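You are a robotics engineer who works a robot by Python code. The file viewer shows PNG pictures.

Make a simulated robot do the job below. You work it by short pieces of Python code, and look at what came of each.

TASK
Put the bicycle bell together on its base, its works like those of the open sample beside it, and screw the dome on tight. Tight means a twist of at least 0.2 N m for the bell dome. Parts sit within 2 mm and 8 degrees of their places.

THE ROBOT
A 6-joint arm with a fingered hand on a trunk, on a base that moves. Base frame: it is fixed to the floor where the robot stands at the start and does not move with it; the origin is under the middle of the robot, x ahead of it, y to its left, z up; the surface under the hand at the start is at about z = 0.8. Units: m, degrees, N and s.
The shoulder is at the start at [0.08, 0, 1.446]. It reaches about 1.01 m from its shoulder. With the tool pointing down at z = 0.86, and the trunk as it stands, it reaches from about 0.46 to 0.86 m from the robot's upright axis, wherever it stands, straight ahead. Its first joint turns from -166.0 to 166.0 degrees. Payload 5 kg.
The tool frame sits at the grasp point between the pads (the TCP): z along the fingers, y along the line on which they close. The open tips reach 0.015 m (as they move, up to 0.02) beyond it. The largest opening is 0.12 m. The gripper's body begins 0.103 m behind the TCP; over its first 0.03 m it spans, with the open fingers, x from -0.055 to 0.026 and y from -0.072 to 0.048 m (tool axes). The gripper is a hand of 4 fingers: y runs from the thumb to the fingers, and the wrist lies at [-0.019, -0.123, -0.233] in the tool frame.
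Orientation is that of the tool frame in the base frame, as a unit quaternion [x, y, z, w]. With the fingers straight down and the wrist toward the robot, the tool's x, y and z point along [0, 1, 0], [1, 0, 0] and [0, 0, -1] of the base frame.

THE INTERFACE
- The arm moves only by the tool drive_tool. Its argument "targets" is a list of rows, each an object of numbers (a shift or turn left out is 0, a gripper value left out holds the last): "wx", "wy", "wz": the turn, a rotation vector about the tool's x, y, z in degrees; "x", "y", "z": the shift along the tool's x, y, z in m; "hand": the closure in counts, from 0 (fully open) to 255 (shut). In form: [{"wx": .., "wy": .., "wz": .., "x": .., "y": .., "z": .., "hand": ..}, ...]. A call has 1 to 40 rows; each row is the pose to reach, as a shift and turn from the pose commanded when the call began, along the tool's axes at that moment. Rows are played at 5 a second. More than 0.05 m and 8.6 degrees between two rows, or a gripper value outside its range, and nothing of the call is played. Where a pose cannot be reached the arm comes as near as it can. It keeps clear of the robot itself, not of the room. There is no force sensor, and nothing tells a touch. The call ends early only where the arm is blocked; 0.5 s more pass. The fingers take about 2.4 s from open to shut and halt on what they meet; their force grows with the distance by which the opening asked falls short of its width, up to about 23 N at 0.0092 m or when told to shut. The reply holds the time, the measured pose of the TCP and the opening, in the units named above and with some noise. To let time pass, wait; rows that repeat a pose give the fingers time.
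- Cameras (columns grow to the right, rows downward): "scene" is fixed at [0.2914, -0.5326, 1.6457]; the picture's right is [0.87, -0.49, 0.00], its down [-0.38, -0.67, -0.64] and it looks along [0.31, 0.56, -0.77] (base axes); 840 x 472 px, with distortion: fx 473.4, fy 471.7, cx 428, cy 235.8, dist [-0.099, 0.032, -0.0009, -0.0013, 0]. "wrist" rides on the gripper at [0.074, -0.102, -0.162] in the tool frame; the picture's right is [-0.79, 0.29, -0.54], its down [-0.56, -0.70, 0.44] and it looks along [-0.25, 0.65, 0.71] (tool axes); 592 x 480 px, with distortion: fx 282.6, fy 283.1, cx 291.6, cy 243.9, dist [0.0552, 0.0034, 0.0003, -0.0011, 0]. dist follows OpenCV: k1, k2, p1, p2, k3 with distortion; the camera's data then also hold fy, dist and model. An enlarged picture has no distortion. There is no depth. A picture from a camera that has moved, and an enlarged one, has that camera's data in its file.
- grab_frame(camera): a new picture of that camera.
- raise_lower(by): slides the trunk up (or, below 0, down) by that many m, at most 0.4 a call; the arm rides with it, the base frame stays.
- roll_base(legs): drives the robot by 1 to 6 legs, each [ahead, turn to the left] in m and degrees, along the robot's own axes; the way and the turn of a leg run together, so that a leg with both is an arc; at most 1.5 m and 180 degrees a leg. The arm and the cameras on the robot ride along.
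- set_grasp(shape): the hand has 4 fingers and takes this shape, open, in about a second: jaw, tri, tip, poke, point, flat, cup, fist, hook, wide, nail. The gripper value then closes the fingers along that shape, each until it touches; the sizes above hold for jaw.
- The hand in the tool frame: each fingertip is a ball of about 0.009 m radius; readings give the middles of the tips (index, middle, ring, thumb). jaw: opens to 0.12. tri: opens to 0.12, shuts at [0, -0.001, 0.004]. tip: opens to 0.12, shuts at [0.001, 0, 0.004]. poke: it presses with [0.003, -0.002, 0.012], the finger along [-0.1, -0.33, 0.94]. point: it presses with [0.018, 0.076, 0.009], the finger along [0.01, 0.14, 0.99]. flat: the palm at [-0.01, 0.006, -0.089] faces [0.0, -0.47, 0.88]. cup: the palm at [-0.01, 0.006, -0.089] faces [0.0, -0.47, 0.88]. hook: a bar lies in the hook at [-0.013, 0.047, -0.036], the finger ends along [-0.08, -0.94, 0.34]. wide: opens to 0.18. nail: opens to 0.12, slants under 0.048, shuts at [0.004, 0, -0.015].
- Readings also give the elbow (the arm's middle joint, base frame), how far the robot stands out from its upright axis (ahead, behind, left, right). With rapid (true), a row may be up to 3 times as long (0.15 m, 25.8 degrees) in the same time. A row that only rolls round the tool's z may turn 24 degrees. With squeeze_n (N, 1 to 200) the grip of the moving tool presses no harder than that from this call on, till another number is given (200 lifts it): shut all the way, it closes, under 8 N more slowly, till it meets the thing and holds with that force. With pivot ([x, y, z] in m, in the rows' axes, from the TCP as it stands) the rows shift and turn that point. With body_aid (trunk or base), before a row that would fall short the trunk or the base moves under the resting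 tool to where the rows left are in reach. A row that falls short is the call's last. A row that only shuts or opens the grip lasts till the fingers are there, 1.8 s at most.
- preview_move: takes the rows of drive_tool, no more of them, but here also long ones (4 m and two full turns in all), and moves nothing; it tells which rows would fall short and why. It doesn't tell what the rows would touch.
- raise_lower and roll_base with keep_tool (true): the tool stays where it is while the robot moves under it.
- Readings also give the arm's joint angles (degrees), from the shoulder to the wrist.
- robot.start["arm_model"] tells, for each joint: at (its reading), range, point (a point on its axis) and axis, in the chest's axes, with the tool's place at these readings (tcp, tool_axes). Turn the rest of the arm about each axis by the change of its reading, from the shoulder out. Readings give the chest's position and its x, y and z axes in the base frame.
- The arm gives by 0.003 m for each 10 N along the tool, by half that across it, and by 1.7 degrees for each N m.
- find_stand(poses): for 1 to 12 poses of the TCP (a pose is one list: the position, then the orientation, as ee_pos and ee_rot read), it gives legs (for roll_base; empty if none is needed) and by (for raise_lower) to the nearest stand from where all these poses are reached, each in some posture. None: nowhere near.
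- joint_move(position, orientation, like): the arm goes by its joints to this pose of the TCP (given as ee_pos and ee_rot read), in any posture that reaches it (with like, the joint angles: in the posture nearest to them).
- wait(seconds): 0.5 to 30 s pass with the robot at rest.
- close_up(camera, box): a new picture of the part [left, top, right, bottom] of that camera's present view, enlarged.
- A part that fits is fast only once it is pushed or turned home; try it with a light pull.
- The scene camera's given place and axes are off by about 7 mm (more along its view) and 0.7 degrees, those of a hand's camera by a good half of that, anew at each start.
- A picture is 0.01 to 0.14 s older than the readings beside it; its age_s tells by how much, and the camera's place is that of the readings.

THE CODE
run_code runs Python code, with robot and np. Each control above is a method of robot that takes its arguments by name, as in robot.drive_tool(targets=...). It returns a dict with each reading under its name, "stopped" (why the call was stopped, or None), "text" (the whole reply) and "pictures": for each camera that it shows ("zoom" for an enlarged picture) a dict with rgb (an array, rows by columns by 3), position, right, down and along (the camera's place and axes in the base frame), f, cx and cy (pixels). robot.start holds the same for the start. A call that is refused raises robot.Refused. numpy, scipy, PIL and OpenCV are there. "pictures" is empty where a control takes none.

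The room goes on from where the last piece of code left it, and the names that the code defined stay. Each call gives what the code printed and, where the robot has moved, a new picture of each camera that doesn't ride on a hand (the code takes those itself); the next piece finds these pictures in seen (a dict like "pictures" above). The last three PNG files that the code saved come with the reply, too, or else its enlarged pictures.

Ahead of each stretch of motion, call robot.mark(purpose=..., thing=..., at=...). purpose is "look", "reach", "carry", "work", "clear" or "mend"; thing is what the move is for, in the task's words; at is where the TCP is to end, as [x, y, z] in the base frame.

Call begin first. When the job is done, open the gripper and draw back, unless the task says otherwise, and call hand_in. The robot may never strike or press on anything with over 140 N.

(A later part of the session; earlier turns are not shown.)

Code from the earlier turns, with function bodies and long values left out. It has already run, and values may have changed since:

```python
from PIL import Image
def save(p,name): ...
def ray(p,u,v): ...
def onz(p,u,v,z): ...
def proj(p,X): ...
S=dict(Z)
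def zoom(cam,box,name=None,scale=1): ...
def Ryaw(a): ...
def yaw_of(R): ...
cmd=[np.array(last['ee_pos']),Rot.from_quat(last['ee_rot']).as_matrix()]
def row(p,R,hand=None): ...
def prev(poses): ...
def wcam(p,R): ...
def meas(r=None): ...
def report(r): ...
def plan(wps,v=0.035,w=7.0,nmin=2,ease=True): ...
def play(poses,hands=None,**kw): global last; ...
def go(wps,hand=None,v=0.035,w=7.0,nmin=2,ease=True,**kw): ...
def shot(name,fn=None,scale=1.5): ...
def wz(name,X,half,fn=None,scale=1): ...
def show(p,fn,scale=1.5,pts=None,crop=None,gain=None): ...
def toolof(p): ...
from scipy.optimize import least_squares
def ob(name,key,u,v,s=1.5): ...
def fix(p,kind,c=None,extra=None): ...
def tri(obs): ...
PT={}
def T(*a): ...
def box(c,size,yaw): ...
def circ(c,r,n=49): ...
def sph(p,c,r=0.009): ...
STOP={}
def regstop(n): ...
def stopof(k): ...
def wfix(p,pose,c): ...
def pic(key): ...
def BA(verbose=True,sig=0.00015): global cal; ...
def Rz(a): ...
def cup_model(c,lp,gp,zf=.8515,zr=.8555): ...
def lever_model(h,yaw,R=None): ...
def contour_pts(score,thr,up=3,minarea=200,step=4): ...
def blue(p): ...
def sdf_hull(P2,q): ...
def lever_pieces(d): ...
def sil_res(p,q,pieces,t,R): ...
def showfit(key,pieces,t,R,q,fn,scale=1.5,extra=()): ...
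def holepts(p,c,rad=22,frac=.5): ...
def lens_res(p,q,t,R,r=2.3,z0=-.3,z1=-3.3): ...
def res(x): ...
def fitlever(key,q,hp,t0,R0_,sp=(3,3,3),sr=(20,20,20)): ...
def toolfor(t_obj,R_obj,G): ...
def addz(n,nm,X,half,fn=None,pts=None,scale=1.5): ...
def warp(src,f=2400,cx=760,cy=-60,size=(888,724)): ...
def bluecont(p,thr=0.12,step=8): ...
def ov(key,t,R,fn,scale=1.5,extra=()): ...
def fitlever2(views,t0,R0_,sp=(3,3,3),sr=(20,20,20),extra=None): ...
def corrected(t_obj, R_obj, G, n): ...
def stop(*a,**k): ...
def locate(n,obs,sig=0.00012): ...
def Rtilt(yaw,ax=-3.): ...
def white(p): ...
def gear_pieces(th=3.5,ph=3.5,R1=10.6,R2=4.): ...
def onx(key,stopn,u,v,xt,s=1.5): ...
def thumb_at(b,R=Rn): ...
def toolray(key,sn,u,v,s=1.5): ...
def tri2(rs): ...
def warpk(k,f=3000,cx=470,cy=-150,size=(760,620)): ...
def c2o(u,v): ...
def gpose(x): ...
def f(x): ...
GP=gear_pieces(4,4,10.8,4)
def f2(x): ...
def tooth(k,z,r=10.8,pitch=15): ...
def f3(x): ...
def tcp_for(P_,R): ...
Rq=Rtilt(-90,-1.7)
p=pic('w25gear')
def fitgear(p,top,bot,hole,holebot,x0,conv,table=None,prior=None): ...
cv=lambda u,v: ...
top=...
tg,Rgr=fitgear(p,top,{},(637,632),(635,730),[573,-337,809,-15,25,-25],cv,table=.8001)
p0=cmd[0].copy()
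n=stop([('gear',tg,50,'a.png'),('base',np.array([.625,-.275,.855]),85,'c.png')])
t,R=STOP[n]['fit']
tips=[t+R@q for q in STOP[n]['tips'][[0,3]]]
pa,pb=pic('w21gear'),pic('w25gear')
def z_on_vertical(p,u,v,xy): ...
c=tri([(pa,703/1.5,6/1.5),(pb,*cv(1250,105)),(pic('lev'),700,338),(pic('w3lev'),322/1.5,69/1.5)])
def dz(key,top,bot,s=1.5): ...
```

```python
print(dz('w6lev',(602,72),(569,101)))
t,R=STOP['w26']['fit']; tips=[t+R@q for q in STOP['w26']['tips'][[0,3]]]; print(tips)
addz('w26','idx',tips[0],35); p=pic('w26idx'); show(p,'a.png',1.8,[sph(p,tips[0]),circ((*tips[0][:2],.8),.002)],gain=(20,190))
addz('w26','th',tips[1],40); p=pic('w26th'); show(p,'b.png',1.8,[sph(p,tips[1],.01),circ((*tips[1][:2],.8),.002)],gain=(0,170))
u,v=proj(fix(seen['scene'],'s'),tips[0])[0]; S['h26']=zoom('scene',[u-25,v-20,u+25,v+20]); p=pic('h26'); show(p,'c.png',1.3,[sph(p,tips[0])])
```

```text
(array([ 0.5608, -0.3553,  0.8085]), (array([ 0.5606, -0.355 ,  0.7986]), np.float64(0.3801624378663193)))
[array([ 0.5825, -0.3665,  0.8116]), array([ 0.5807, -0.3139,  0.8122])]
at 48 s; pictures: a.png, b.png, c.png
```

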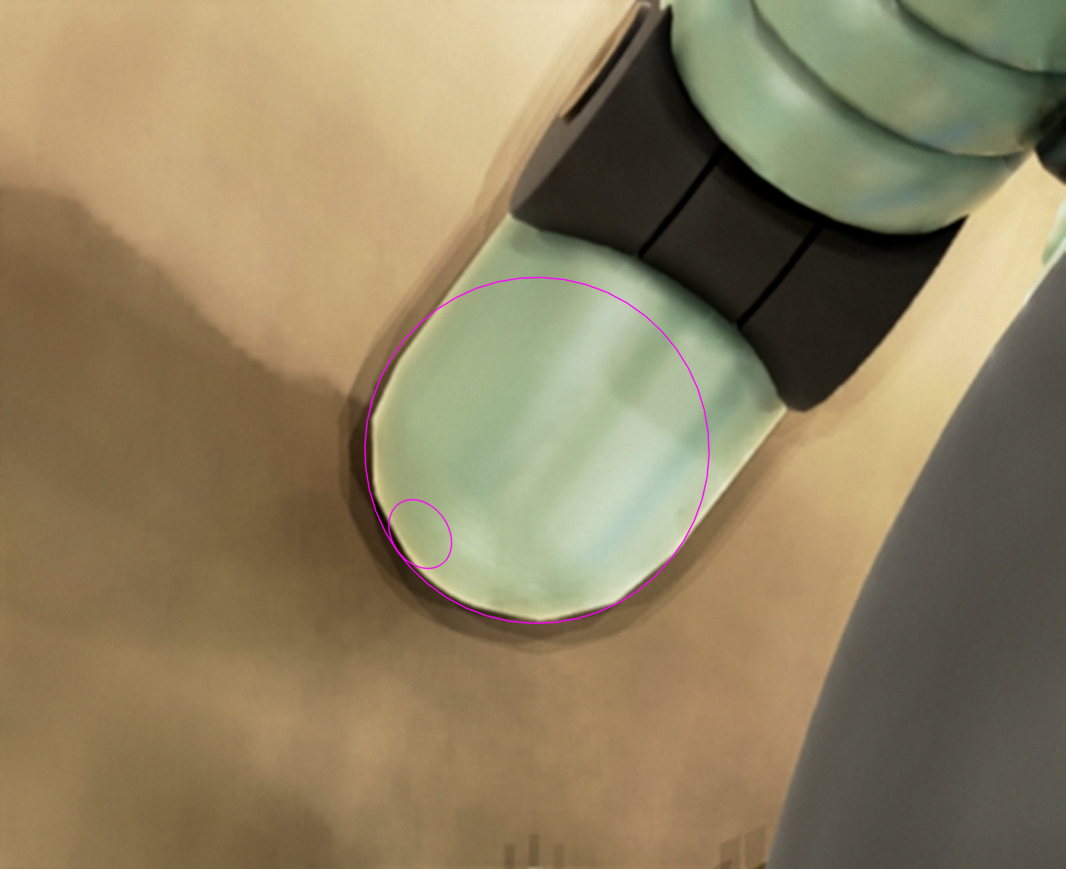

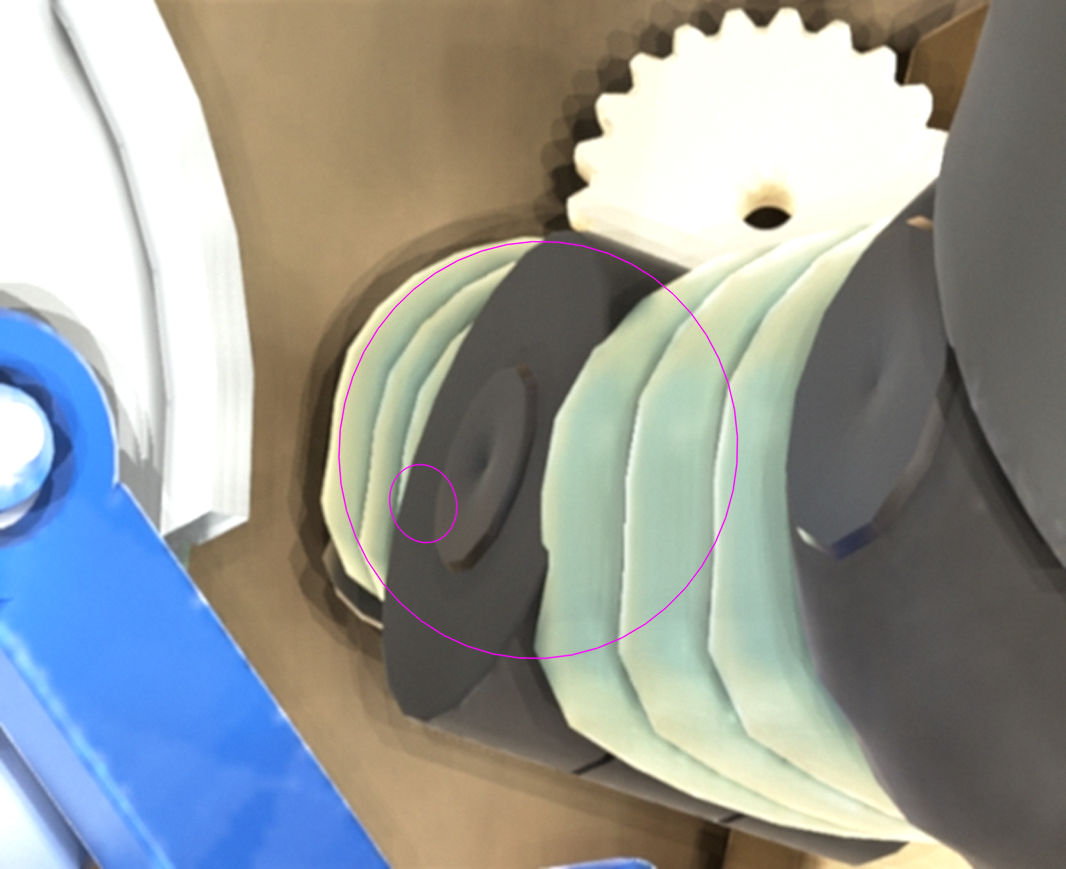

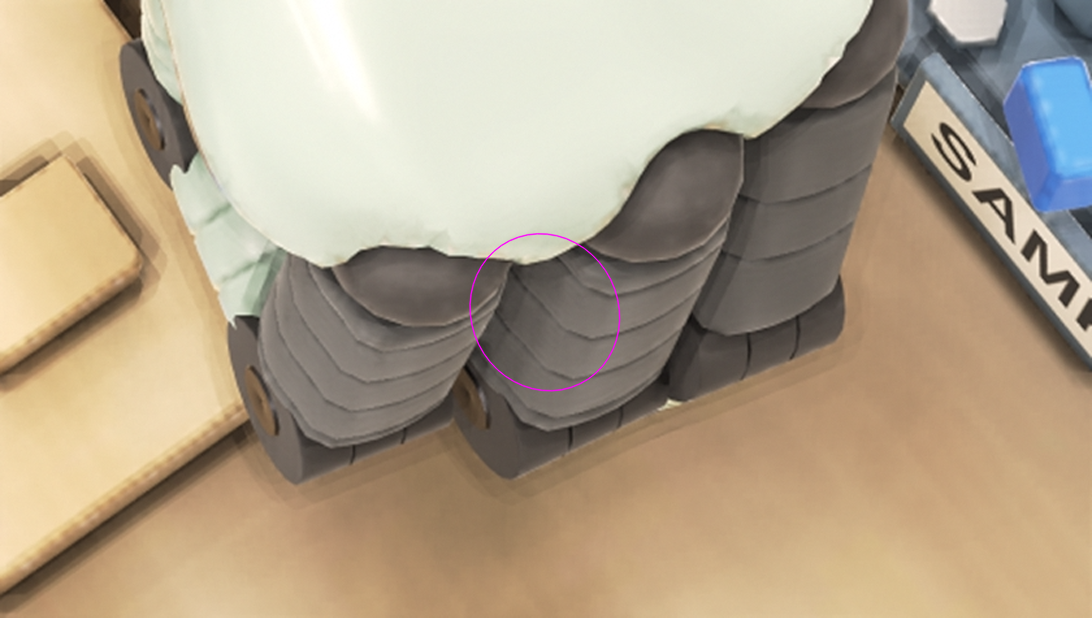

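```python
Rf=Rtilt(-90,0); pF=np.array([.5712,-.3330,.8163])
robot.mark(purpose='mend',thing='gear',at=[float(v) for v in pF])
r=play([(np.array([.5795,-.3395,.8172]),Rq),(pF+[0,0,.001],Rf),(pF,Rf),(pF,Rf)],[180,180,190,220],squeeze_n=3)
n=stop([('gear',tg,45,'a.png')])
t,R=STOP[n]['fit']; tips=[t+R@q for q in STOP[n]['tips'][[0,3]]]; print(tips)
```

```text
t 50.7 stopped None pos [ 0.572  -0.3324  0.8155] yaw -89.9 err mm [ 0.8  0.6 -0.8] rot err [0.23 0.11 0.11] open 0.0185
w27 [ 0.5718 -0.333   0.8157] yaw -89.86 minus cmd [ 0.6 -0.  -0.6] [0.2  0.11 0.14] tips [[0.0019, 0.0146, 0.0037], [0.0004, -0.018, 0.0031]]
[array([ 0.5738, -0.3476,  0.812 ]), array([ 0.5722, -0.315 ,  0.8127])]
at 51 s; pictures: scene, a.png
```

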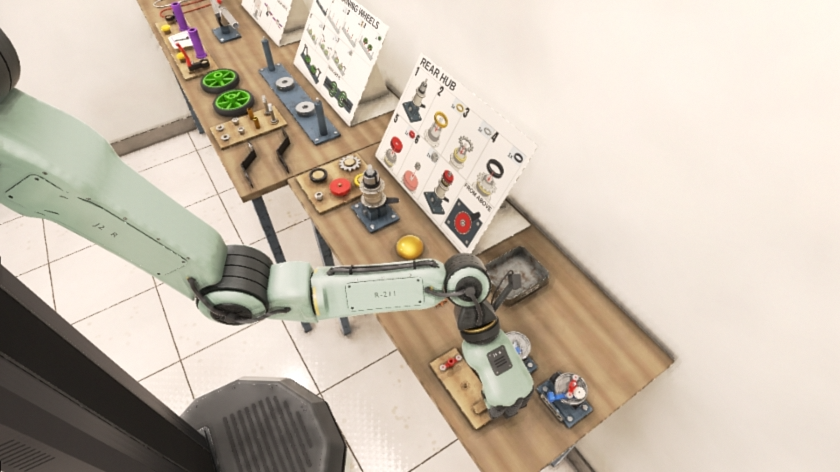

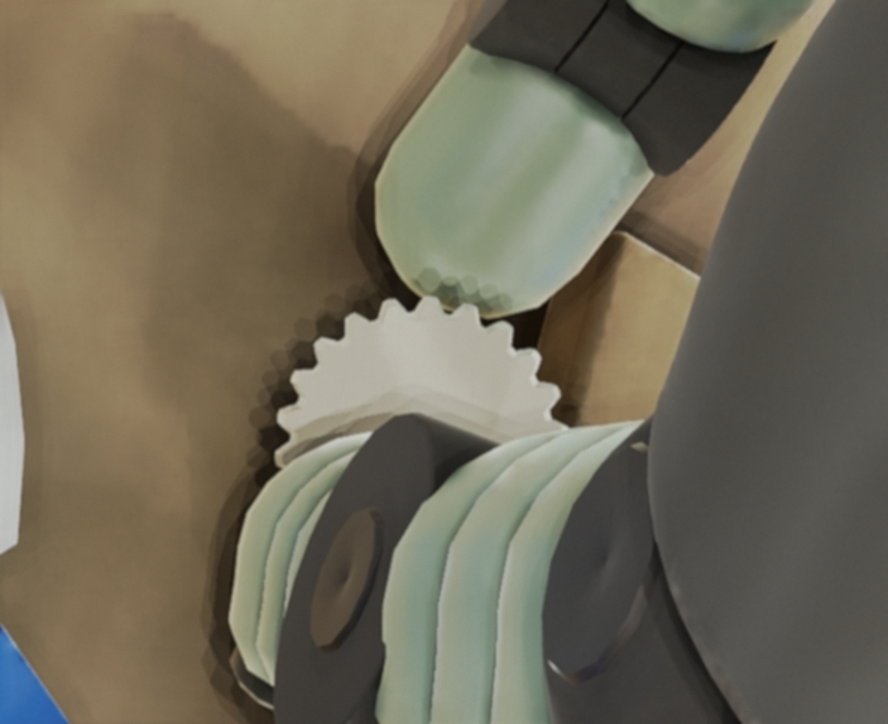

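```python
r=play([(pF,Rf)],[240],squeeze_n=3)
n=stop([('gear',tg,45,'a.png')])
t,R=STOP[n]['fit']; tips=[t+R@q for q in STOP[n]['tips'][[0,3]]]; print(tips)
```

```text
t 51.9 stopped None pos [ 0.572  -0.3325  0.8156] yaw -89.9 err mm [ 0.8  0.5 -0.7] rot err [0.23 0.11 0.11] open 0.0105
w28 [ 0.5718 -0.3331  0.8159] yaw -89.86 minus cmd [ 0.6 -0.1 -0.4] [0.2  0.11 0.14] tips [[0.0016, 0.0115, 0.005], [-0.0001, -0.0135, 0.0021]]
[array([ 0.5735, -0.3445,  0.8108]), array([ 0.5717, -0.3195,  0.8138])]
at 52 s; pictures: scene, a.png
```

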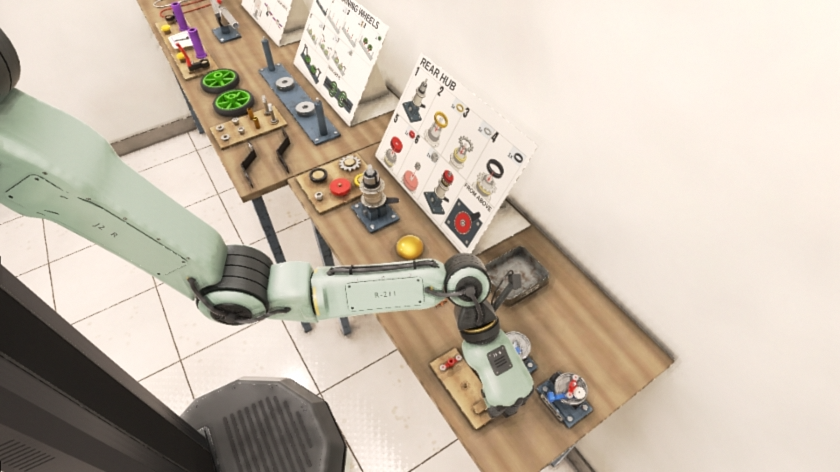

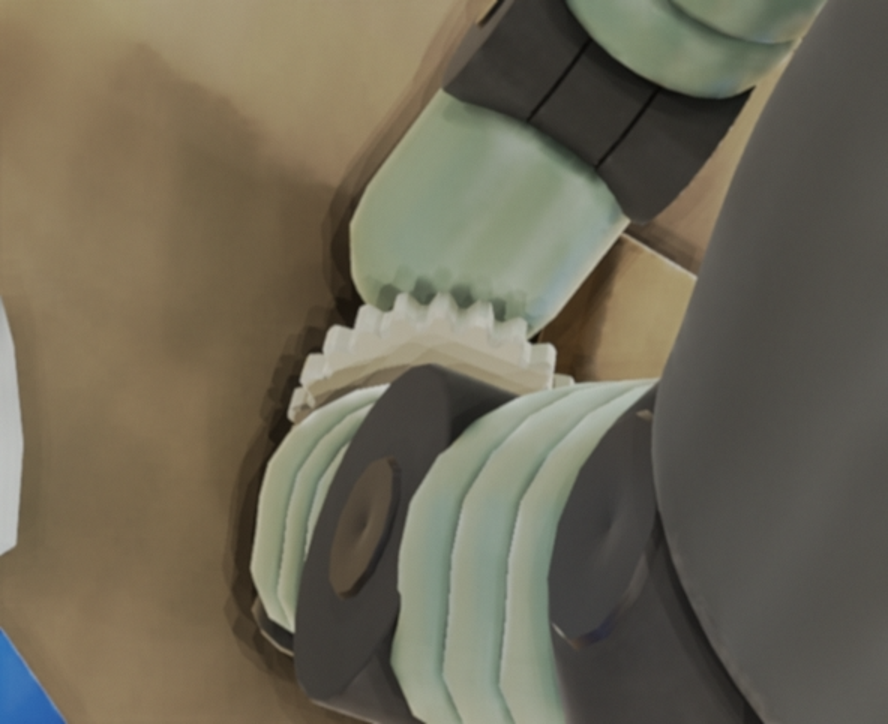

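```python
r=play([(pF,Rf)],[255],squeeze_n=4)
n=stop([('gear',tg,45,None),('base',np.array([.625,-.275,.855]),85,'c.png')])
t,R=STOP[n]['fit']; tips=[t+R@q for q in STOP[n]['tips'][[0,3]]]; print(tips)
p=pic(n+'gear'); show(p,'a.png',3); im=Image.open('a.png').crop((540,520,1180,960)).resize((1280,880),Image.BICUBIC); im.save('a.png')
print({m:(proj(pic(n+'base'),PT[m])[0]*1.5).round().tolist() for m in ['post','lpin','gpin']})
```

```text
t 52.6 stopped None pos [ 0.572  -0.3324  0.8159] yaw -89.9 err mm [ 0.8  0.6 -0.4] rot err [0.23 0.11 0.11] open 0.0072
w29 [ 0.5718 -0.333   0.8161] yaw -89.86 minus cmd [ 0.6 -0.  -0.2] [0.2  0.11 0.14] tips [[0.0016, 0.0115, 0.005], [-0.0001, -0.0135, 0.0021]]
[array([ 0.5735, -0.3445,  0.8111]), array([ 0.5717, -0.3195,  0.8141])]
{'post': [414.0, 188.0], 'lpin': [557.0, 324.0], 'gpin': [384.0, 97.0]}
at 53 s; pictures: scene, c.png, a.png
```

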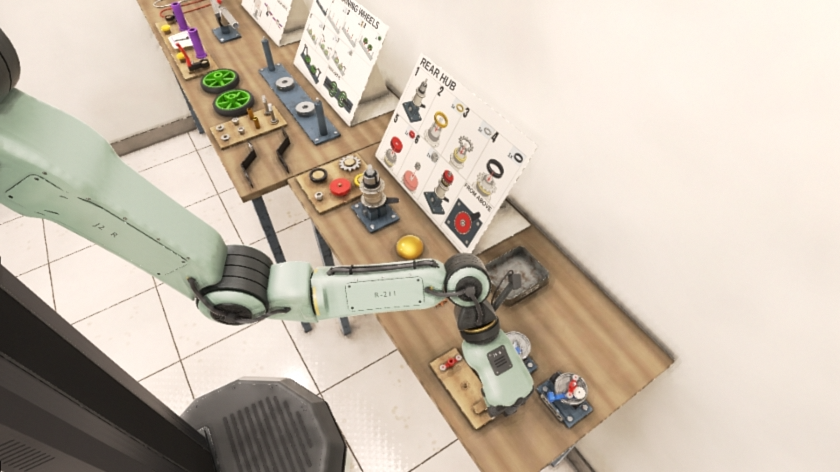

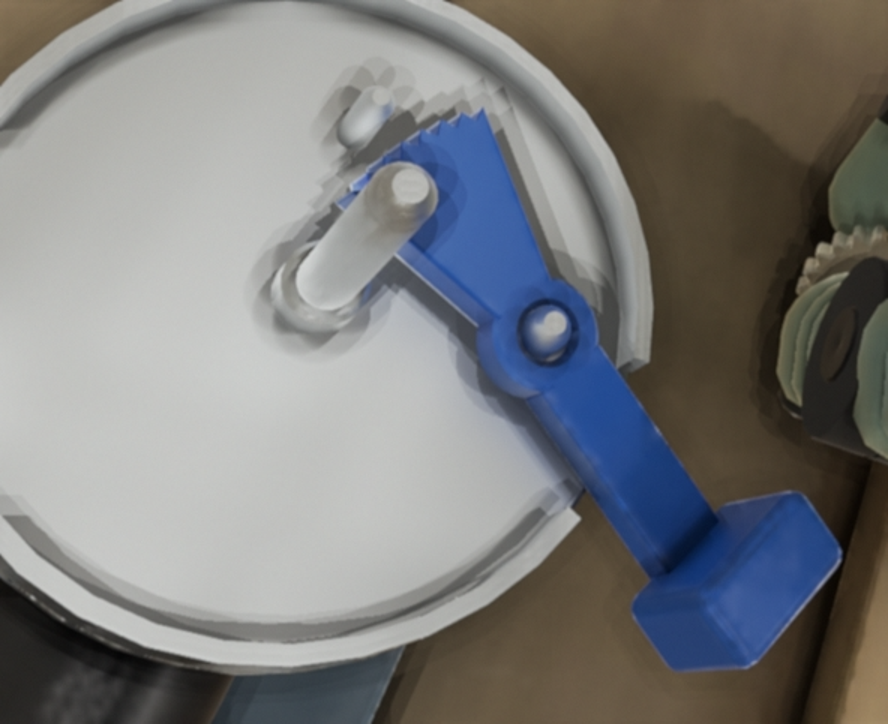

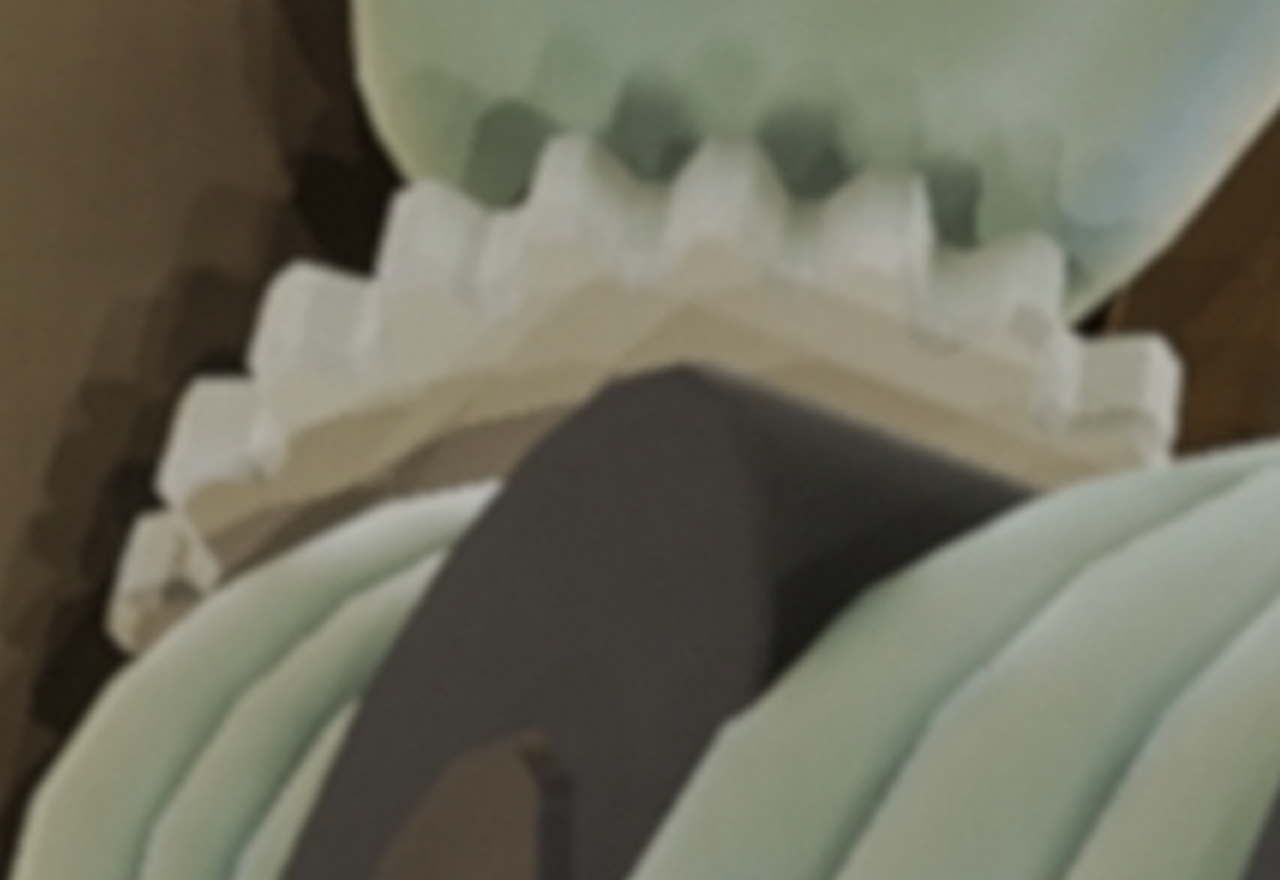

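```python
locate('w29',[('post','w29base',409,186),('lpin','w29base',554,322),('gpin','w29base',381,96)])
p=pic('w29gear'); cv=lambda u,v:np.array([(540+(u+.5)/2)/3-.5,(520+(v+.5)/2)/3-.5])
bot=dict(enumerate([(135,520),(195,385),(290,265),(415,185),(565,138),(725,138),(895,175),(1045,240),(1170,345)]))
top={0:(108,620),1:(158,495),2:(252,372),8:(1160,440)}
tg,Rgr=fitgear(p,top,bot,None,None,[572,-330,811,-60,0,-20],cv,table=.8)
fitgear(p,top,bot,None,None,[572,-330,811,-60,0,-20],cv)
t,R=STOP['w29']['fit']; tips=[t+R@q for q in STOP['w29']['tips'][[0,3]]]; print('tips in gear frame',[(Rgr.T@(q-tg)*1e3).round(1) for q in tips],tips)
```

```text
located [ 0.5715 -0.333   0.8162] minus cmd [ 0.31 -0.   -0.11] res [ 0.05  0.02 -0.01  0.02 -0.02 -0.03]
[ 570.89 -327.52  810.86  -58.77    8.08   22.2 ] sd [0.17 0.27 0.43 0.81 0.95 0.41] cost 21.0 tilt 59.3 az 82.2
[ 571.11 -327.16  811.45  -58.91    8.42   22.21] sd [0.24 0.39 0.62 0.81 0.99 0.41] cost 20.0 tilt 59.5 az 81.9
tips in gear frame [array([ -0.4,  -9.8, -14. ]), array([0.1, 1.4, 8.6])] [array([ 0.5731, -0.3445,  0.8111]), array([ 0.5714, -0.3195,  0.8141])]
at 53 s; pictures: none, as the robot has not moved
```

```python
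pF2=pF+[0,0,.0003]
wps=[(pF2+[.0018,-.040,0],Rf),(pF2+[-.002,-.052,0],Rtilt(-101,0)),(pF2+[-.008,-.063,0],Rtilt(-112,0))]
poses=[(pF2,Rf)]+plan(wps,v=0.009,w=4.5)
print(len(poses))
robot.mark(purpose='mend',thing='gear',at=[float(v) for v in wps[-1][0]])
r=play(poses,[233]*len(poses),squeeze_n=3)
n=stop([('gear',cmd[0]+[0,0,-.006],45,None),('base',np.array([.625,-.285,.855]),95,'c.png')],'b.png')
t,R=STOP[n]['fit']; tips=[t+R@q for q in STOP[n]['tips'][[0,3]]]; print(tips)
show(pic(n+'gear'),'a.png',2)
```

```text
13
t 55.7 stopped None pos [ 0.5631 -0.3953  0.8158] yaw -111.8 err mm [-0.1  0.7 -0.8] rot err [ 0.18 -0.27  0.21] open 0.0125
w30 [ 0.5642 -0.3954  0.8162] yaw -111.74 minus cmd [ 1.   0.6 -0.4] [ 0.21 -0.22  0.26] tips [[0.0019, 0.0109, 0.0043], [0.0007, -0.0146, 0.0024]]
[array([ 0.5619, -0.4062,  0.8119]), array([ 0.5702, -0.3821,  0.8139])]
at 56 s; pictures: scene, b.png, c.png, a.png
```

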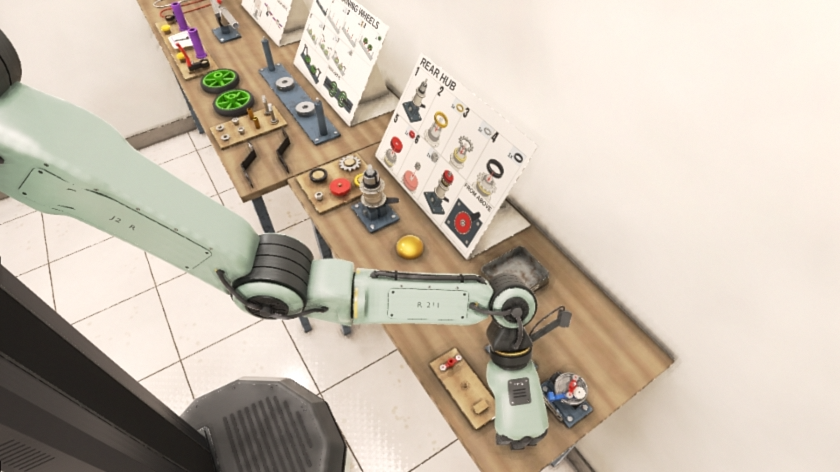

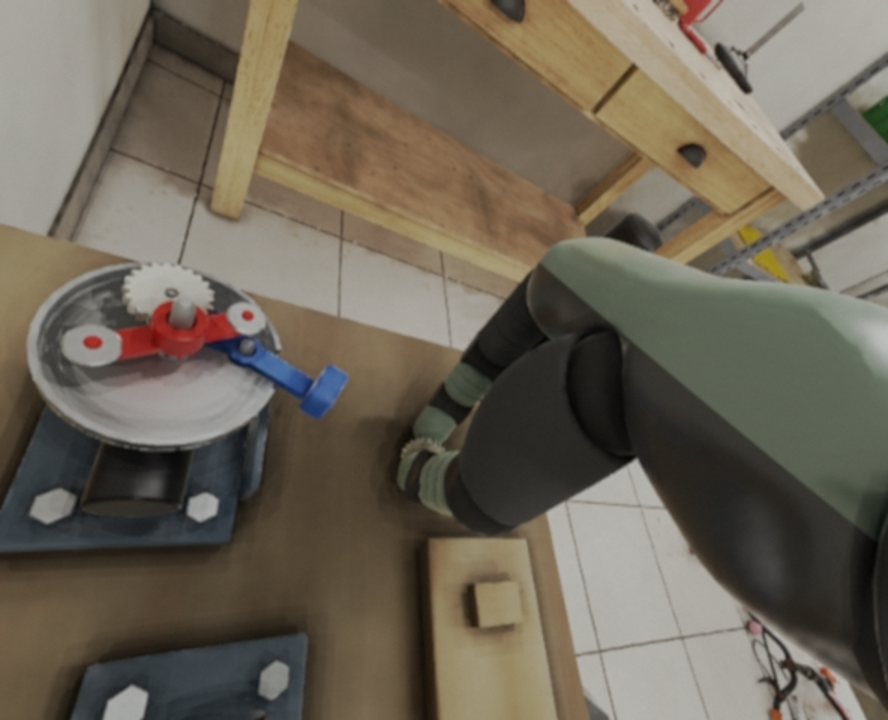

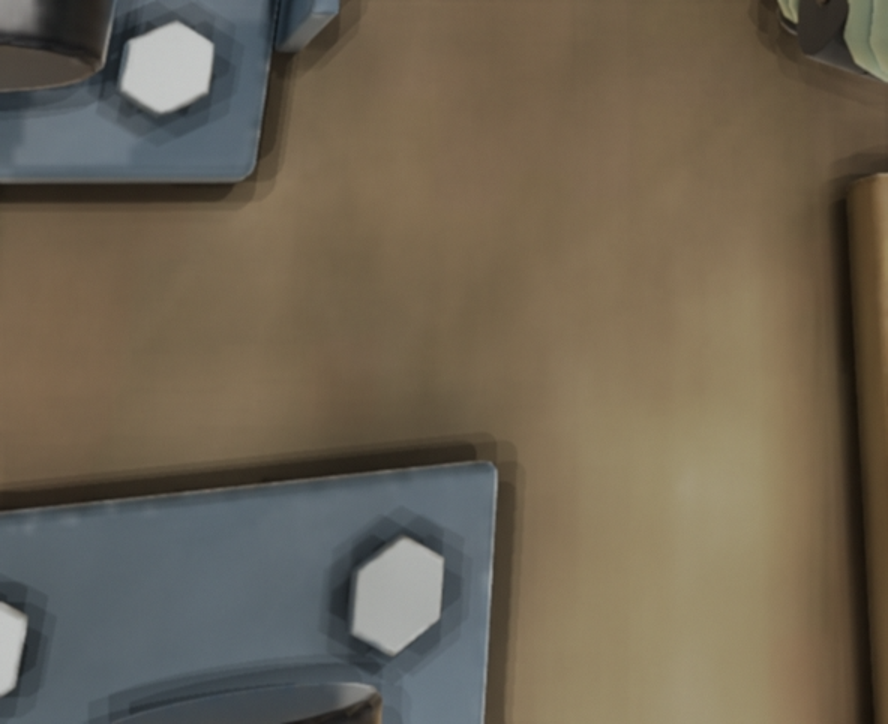

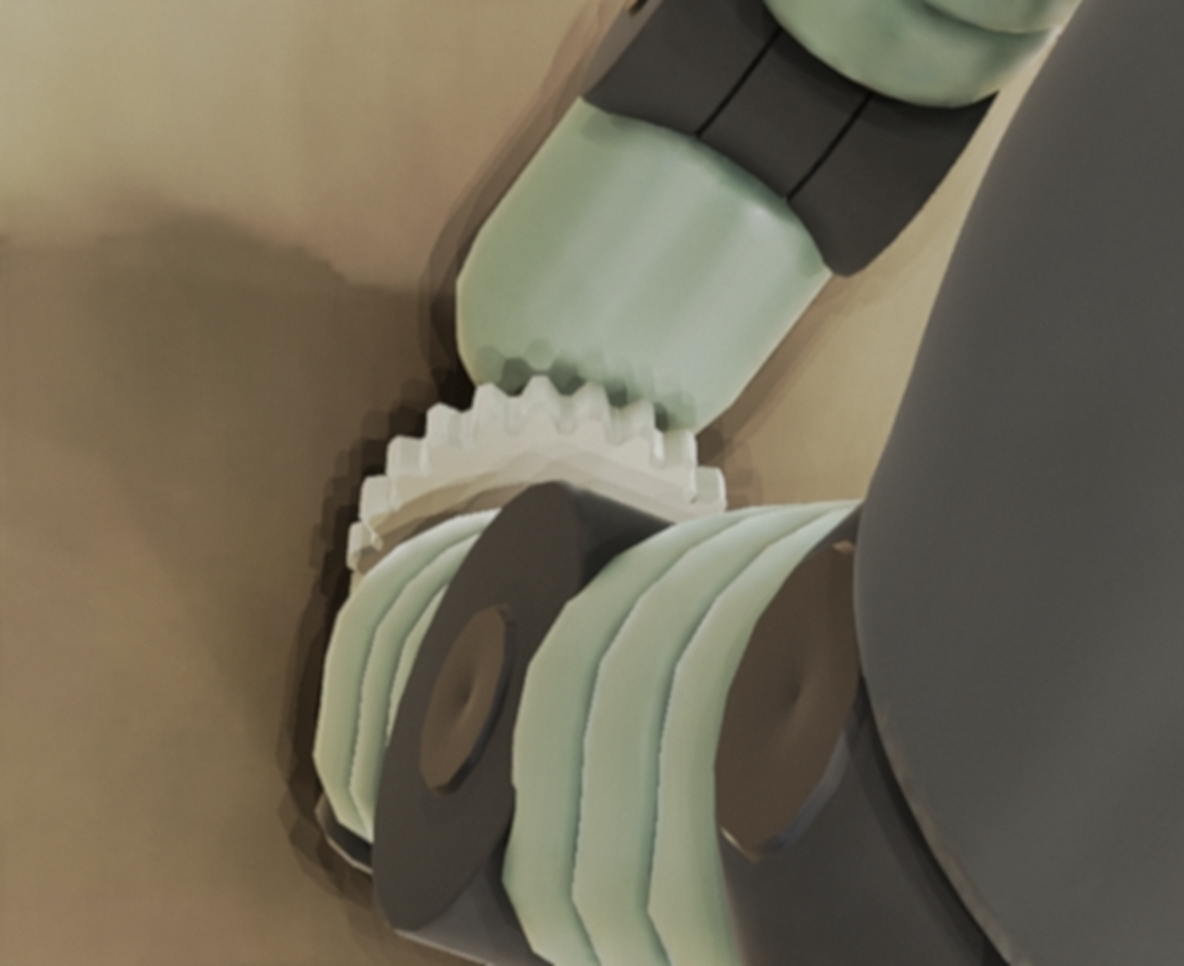

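```python
addz('w30','samp',PT['spost']-[.003,0,.012],85,'b.png')
print({m:(proj(pic('w30samp'),PT[m])[0]*1.5).round().tolist() for m in ['sriv1','sriv2','spost','slpin']})
def crop(key,x0,y0,fn,w=640,h=440,gain=None):
    show(pic(key),fn,3,gain=gain); Image.open(fn).crop((x0,y0,x0+w,y0+h)).resize((2*w,2*h),Image.BICUBIC).save(fn)
    return lambda u,v:np.array([(x0+(u+.5)/2)/3-.5,(y0+(v+.5)/2)/3-.5])
cv=crop('w30gear',490,520,'a.png')
```

```text
{'sriv1': [114.0, 400.0], 'sriv2': [620.0, 306.0], 'spost': [411.0, 268.0], 'slpin': [621.0, 405.0]}
at 56 s; pictures: b.png, a.png
```

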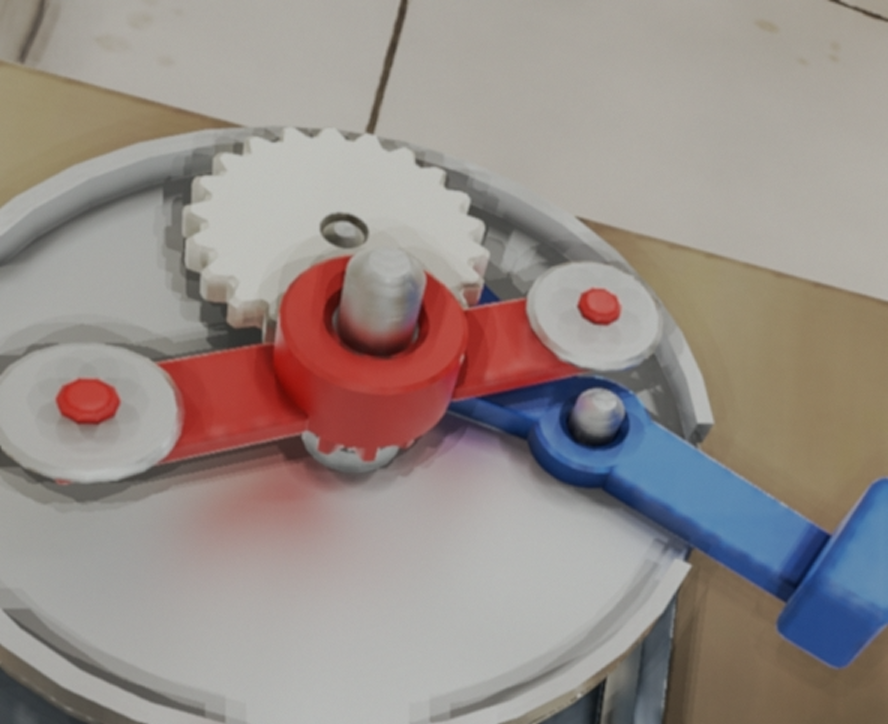

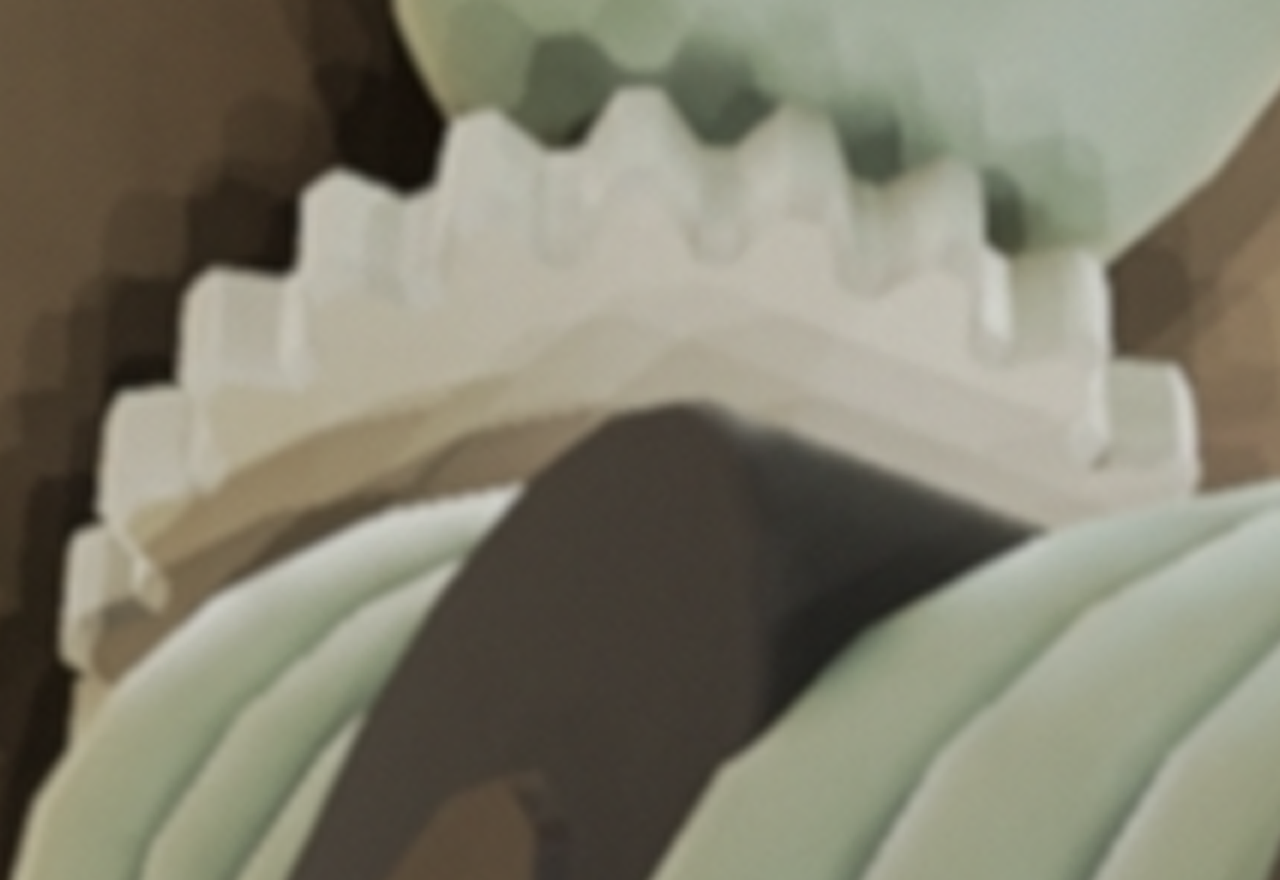

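```python
locate('w30',[('sriv1','w30samp',88,397),('sriv2','w30samp',601,303),('spost','w30samp',388,264),('slpin','w30samp',603,402)])
p=pic('w30gear')
bot=dict(enumerate([(75,542),(115,400),(198,276),(322,175),(472,112),(640,88),(805,106),(962,163),(1088,255),(1178,372)]))
top={0:(63,650),1:(100,505),5:(637,200),6:(803,222),7:(955,278),8:(1085,368),9:(1180,480)}
tg,Rgr=fitgear(p,top,bot,None,None,[567,-390,811,-55,20,-20],cv,table=.8)
fitgear(p,top,bot,None,None,[567,-390,811,-55,20,-20],cv)
t,R=STOP['w30']['fit']; tips=[t+R@q for q in STOP['w30']['tips'][[0,3]]]; print('tips in gear frame',[(Rgr.T@(q-tg)*1e3).round(1) for q in tips],tips)
print('in tool',R.T@(tg-t),R.T@Rgr[:,2])
```

```text
located [ 0.5627 -0.3954  0.8163] minus cmd [-0.5   0.56 -0.25] res [ 0.03 -0.05  0.04  0.02 -0.05 -0.02  0.06  0.08]
[ 565.14 -390.11  810.67  -53.3    23.09    7.51] sd [0.23 0.17 0.38 0.59 0.59 0.31] cost 10.1 tilt 58.1 az 66.6
[ 565.3  -389.99  810.95  -53.33   23.21    7.53] sd [0.29 0.21 0.5  0.59 0.61 0.31] cost 9.7 tilt 58.2 az 66.5
tips in gear frame [array([ -3.3,  -9.6, -13.5]), array([1.1, 1.5, 9.2])] [array([ 0.5604, -0.4062,  0.812 ]), array([ 0.5688, -0.3821,  0.814 ])]
in tool [ 0.0003 -0.0058  0.0057] [ 0.026  -0.8511 -0.5243]
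at 56 s; pictures: none, as the robot has not moved
```

```python
p0=cmd[0].copy(); u=np.array([np.cos(np.radians(66.6)),np.sin(np.radians(66.6)),0]); ez=np.array([0,0,1.])
r=play([(p0+u*a*1e-3+ez*b*1e-3,cmd[1]) for a,b in[(1.5,1.3),(3,2.4),(4.6,3.3),(6.0,4.0)]])
n=stop([('gear',cmd[0]+[0,0,-.006],45,None),('samp',PT['spost']-[.003,0,.012],85,'b.png')])
print({m:(proj(pic(n+'samp'),PT[m])[0]*1.5).round().tolist() for m in ['sriv1','sriv2','spost','slpin']})
cv=crop(n+'gear',490,520,'a.png')
```

```text
t 56.8 stopped None pos [ 0.5656 -0.3906  0.8183] yaw -111.8 err mm [ 0.  -0.1 -2.3] rot err [ 0.07 -0.25  0.21] open 0.0117
w31 [ 0.5659 -0.3903  0.8183] yaw -111.74 minus cmd [ 0.3  0.1 -2.3] [ 0.13 -0.22  0.26] tips [[0.0019, 0.0109, 0.0043], [0.0013, -0.014, 0.0032]]
{'sriv1': [134.0, 394.0], 'sriv2': [611.0, 311.0], 'spost': [416.0, 269.0], 'slpin': [612.0, 408.0]}
at 57 s; pictures: scene, b.png, a.png
```

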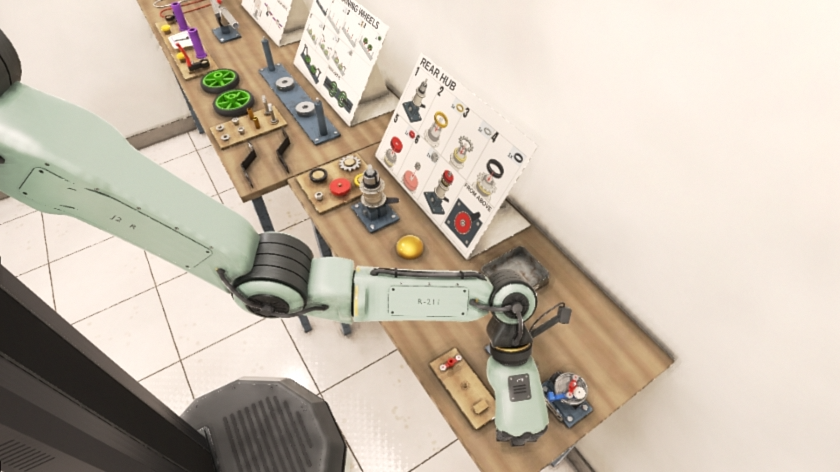

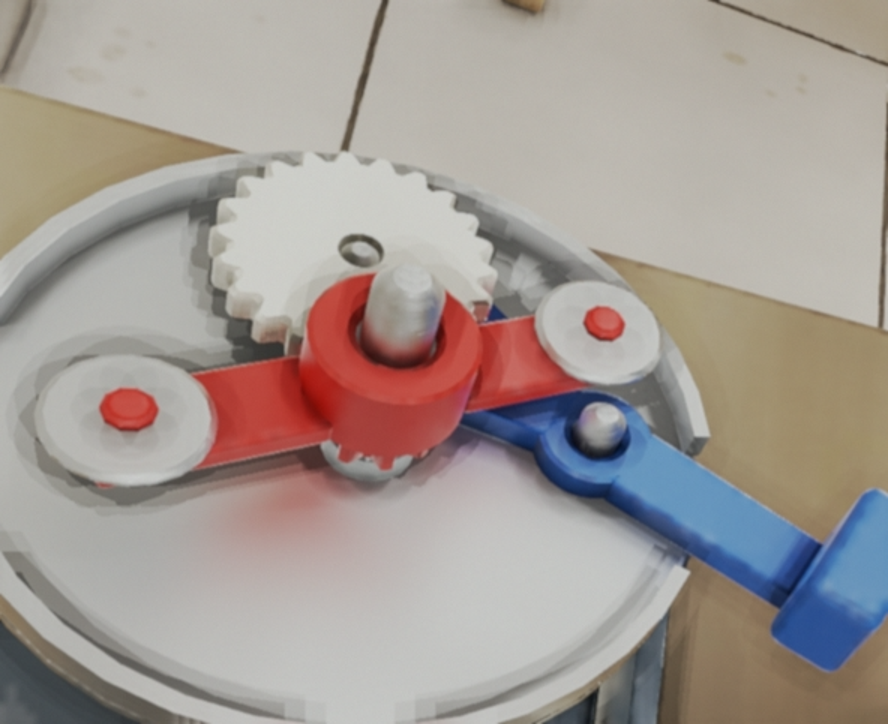

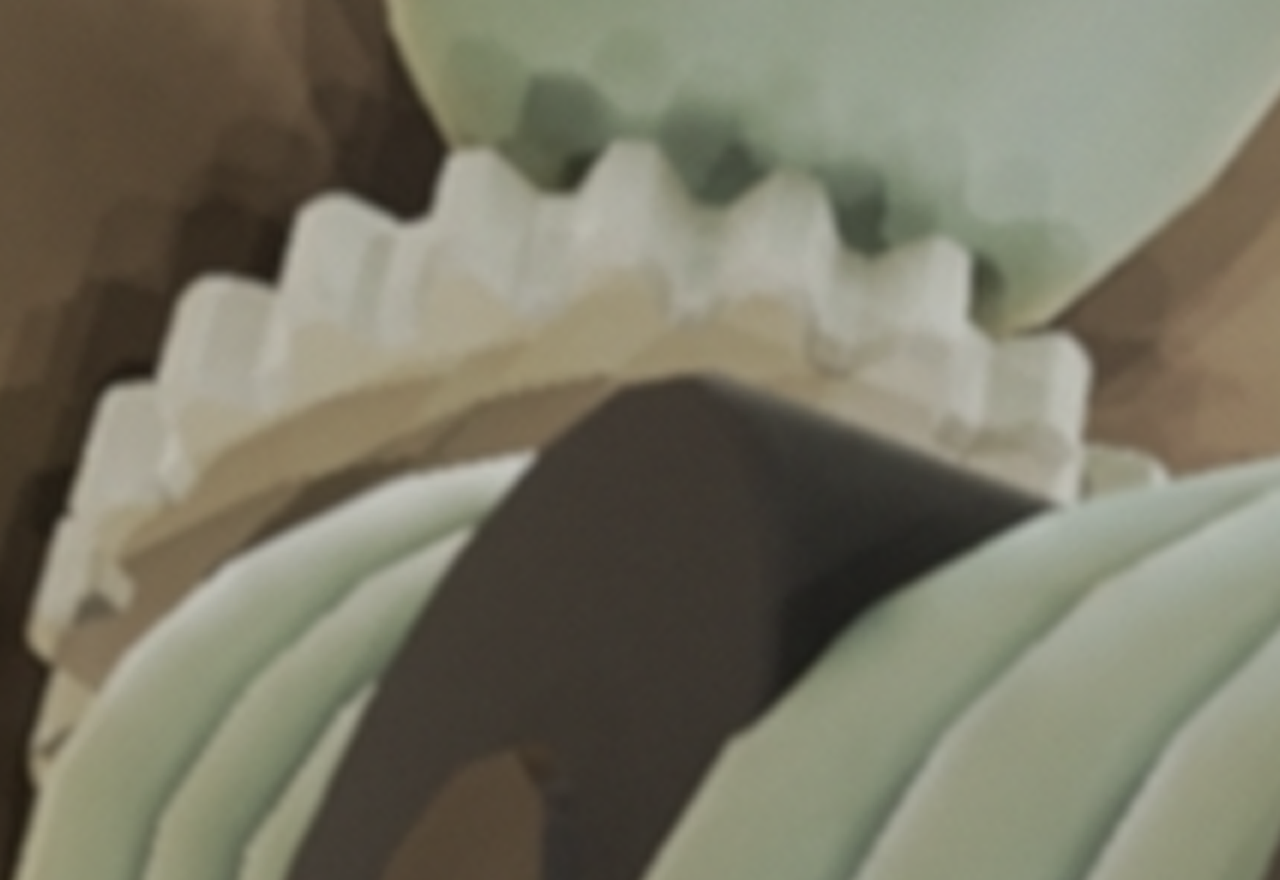

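```python
locate('w31',[('sriv1','w31samp',129,406),('sriv2','w31samp',606,320),('spost','w31samp',408,279),('slpin','w31samp',606,416)])
p=pic('w31gear')
bot=dict(enumerate([(62,525),(110,392),(200,280),(322,195),(470,148),(635,142),(800,175),(955,243),(1078,340),(1155,458)]))
top={0:(30,640),1:(73,510),4:(445,272),5:(622,268),6:(785,300),7:(935,365),8:(1060,460)}
tg,Rgr=fitgear(p,top,bot,None,None,[567,-390,811,-55,20,-20],cv,table=.8)
fitgear(p,top,bot,None,None,[567,-390,811,-55,20,-20],cv)
t,R=STOP['w31']['fit']; tips=[t+R@q for q in STOP['w31']['tips'][[0,3]]]; print('tips in gear frame',[(Rgr.T@(q-tg)*1e3).round(1) for q in tips],tips)
print('in tool',R.T@(tg-t),R.T@Rgr[:,2])
```

```text
located [ 0.5657 -0.3909  0.819 ] minus cmd [ 0.14 -0.39 -1.6 ] res [-0.1  -0.09 -0.05  0.    0.13  0.06  0.05 -0.  ]
[ 567.8  -385.51  811.09  -57.76   27.08    3.61] sd [0.24 0.18 0.41 0.54 0.54 0.31] cost 10.0 tilt 63.8 az 64.9
[ 568.14 -385.26  811.69  -57.84   27.29    3.66] sd [0.32 0.24 0.55 0.54 0.55 0.31] cost 8.7 tilt 63.9 az 64.7
tips in gear frame [array([ -2.5, -10.6, -13.2]), array([ 0.5, -1. ,  9.6])] [array([ 0.5635, -0.4017,  0.8147]), array([ 0.5721, -0.3784,  0.8159])]
in tool [-0.0001 -0.0057  0.0079] [ 0.054  -0.8973 -0.4381]
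at 57 s; pictures: none, as the robot has not moved
```

```python
p0=cmd[0].copy(); u=np.array([np.cos(np.radians(65.5)),np.sin(np.radians(65.5)),0])
r=play([(p0+u*a*1e-3+ez*b*1e-3,cmd[1]) for a,b in[(0,2.3),(.3,4.5),(2.5,5.4),(4.8,6.1),(7.0,6.4)]])
n=stop([('gear',cmd[0]+[0,0,-.010],45,None),('samp',PT['spost']-[.003,0,.012],85,'b.png')])
print({m:(proj(pic(n+'samp'),PT[m])[0]*1.5).round().tolist() for m in ['sriv1','sriv2','spost','slpin']})
show(pic(n+'gear'),'a.png',2)
```

```text
t 58.1 stopped None pos [ 0.5684 -0.3846  0.8278] yaw -111.8 err mm [-0.1 -0.5  0.8] rot err [ 0.05 -0.36  0.21] open 0.0117
w32 [ 0.5681 -0.3849  0.8272] yaw -111.69 minus cmd [-0.4 -0.8  0.2] [ 0.11 -0.28  0.31] tips [[0.0019, 0.0109, 0.0043], [0.0013, -0.014, 0.0032]]
{'sriv1': [162.0, 394.0], 'sriv2': [599.0, 316.0], 'spost': [420.0, 279.0], 'slpin': [599.0, 405.0]}
at 58 s; pictures: scene, b.png, a.png
```

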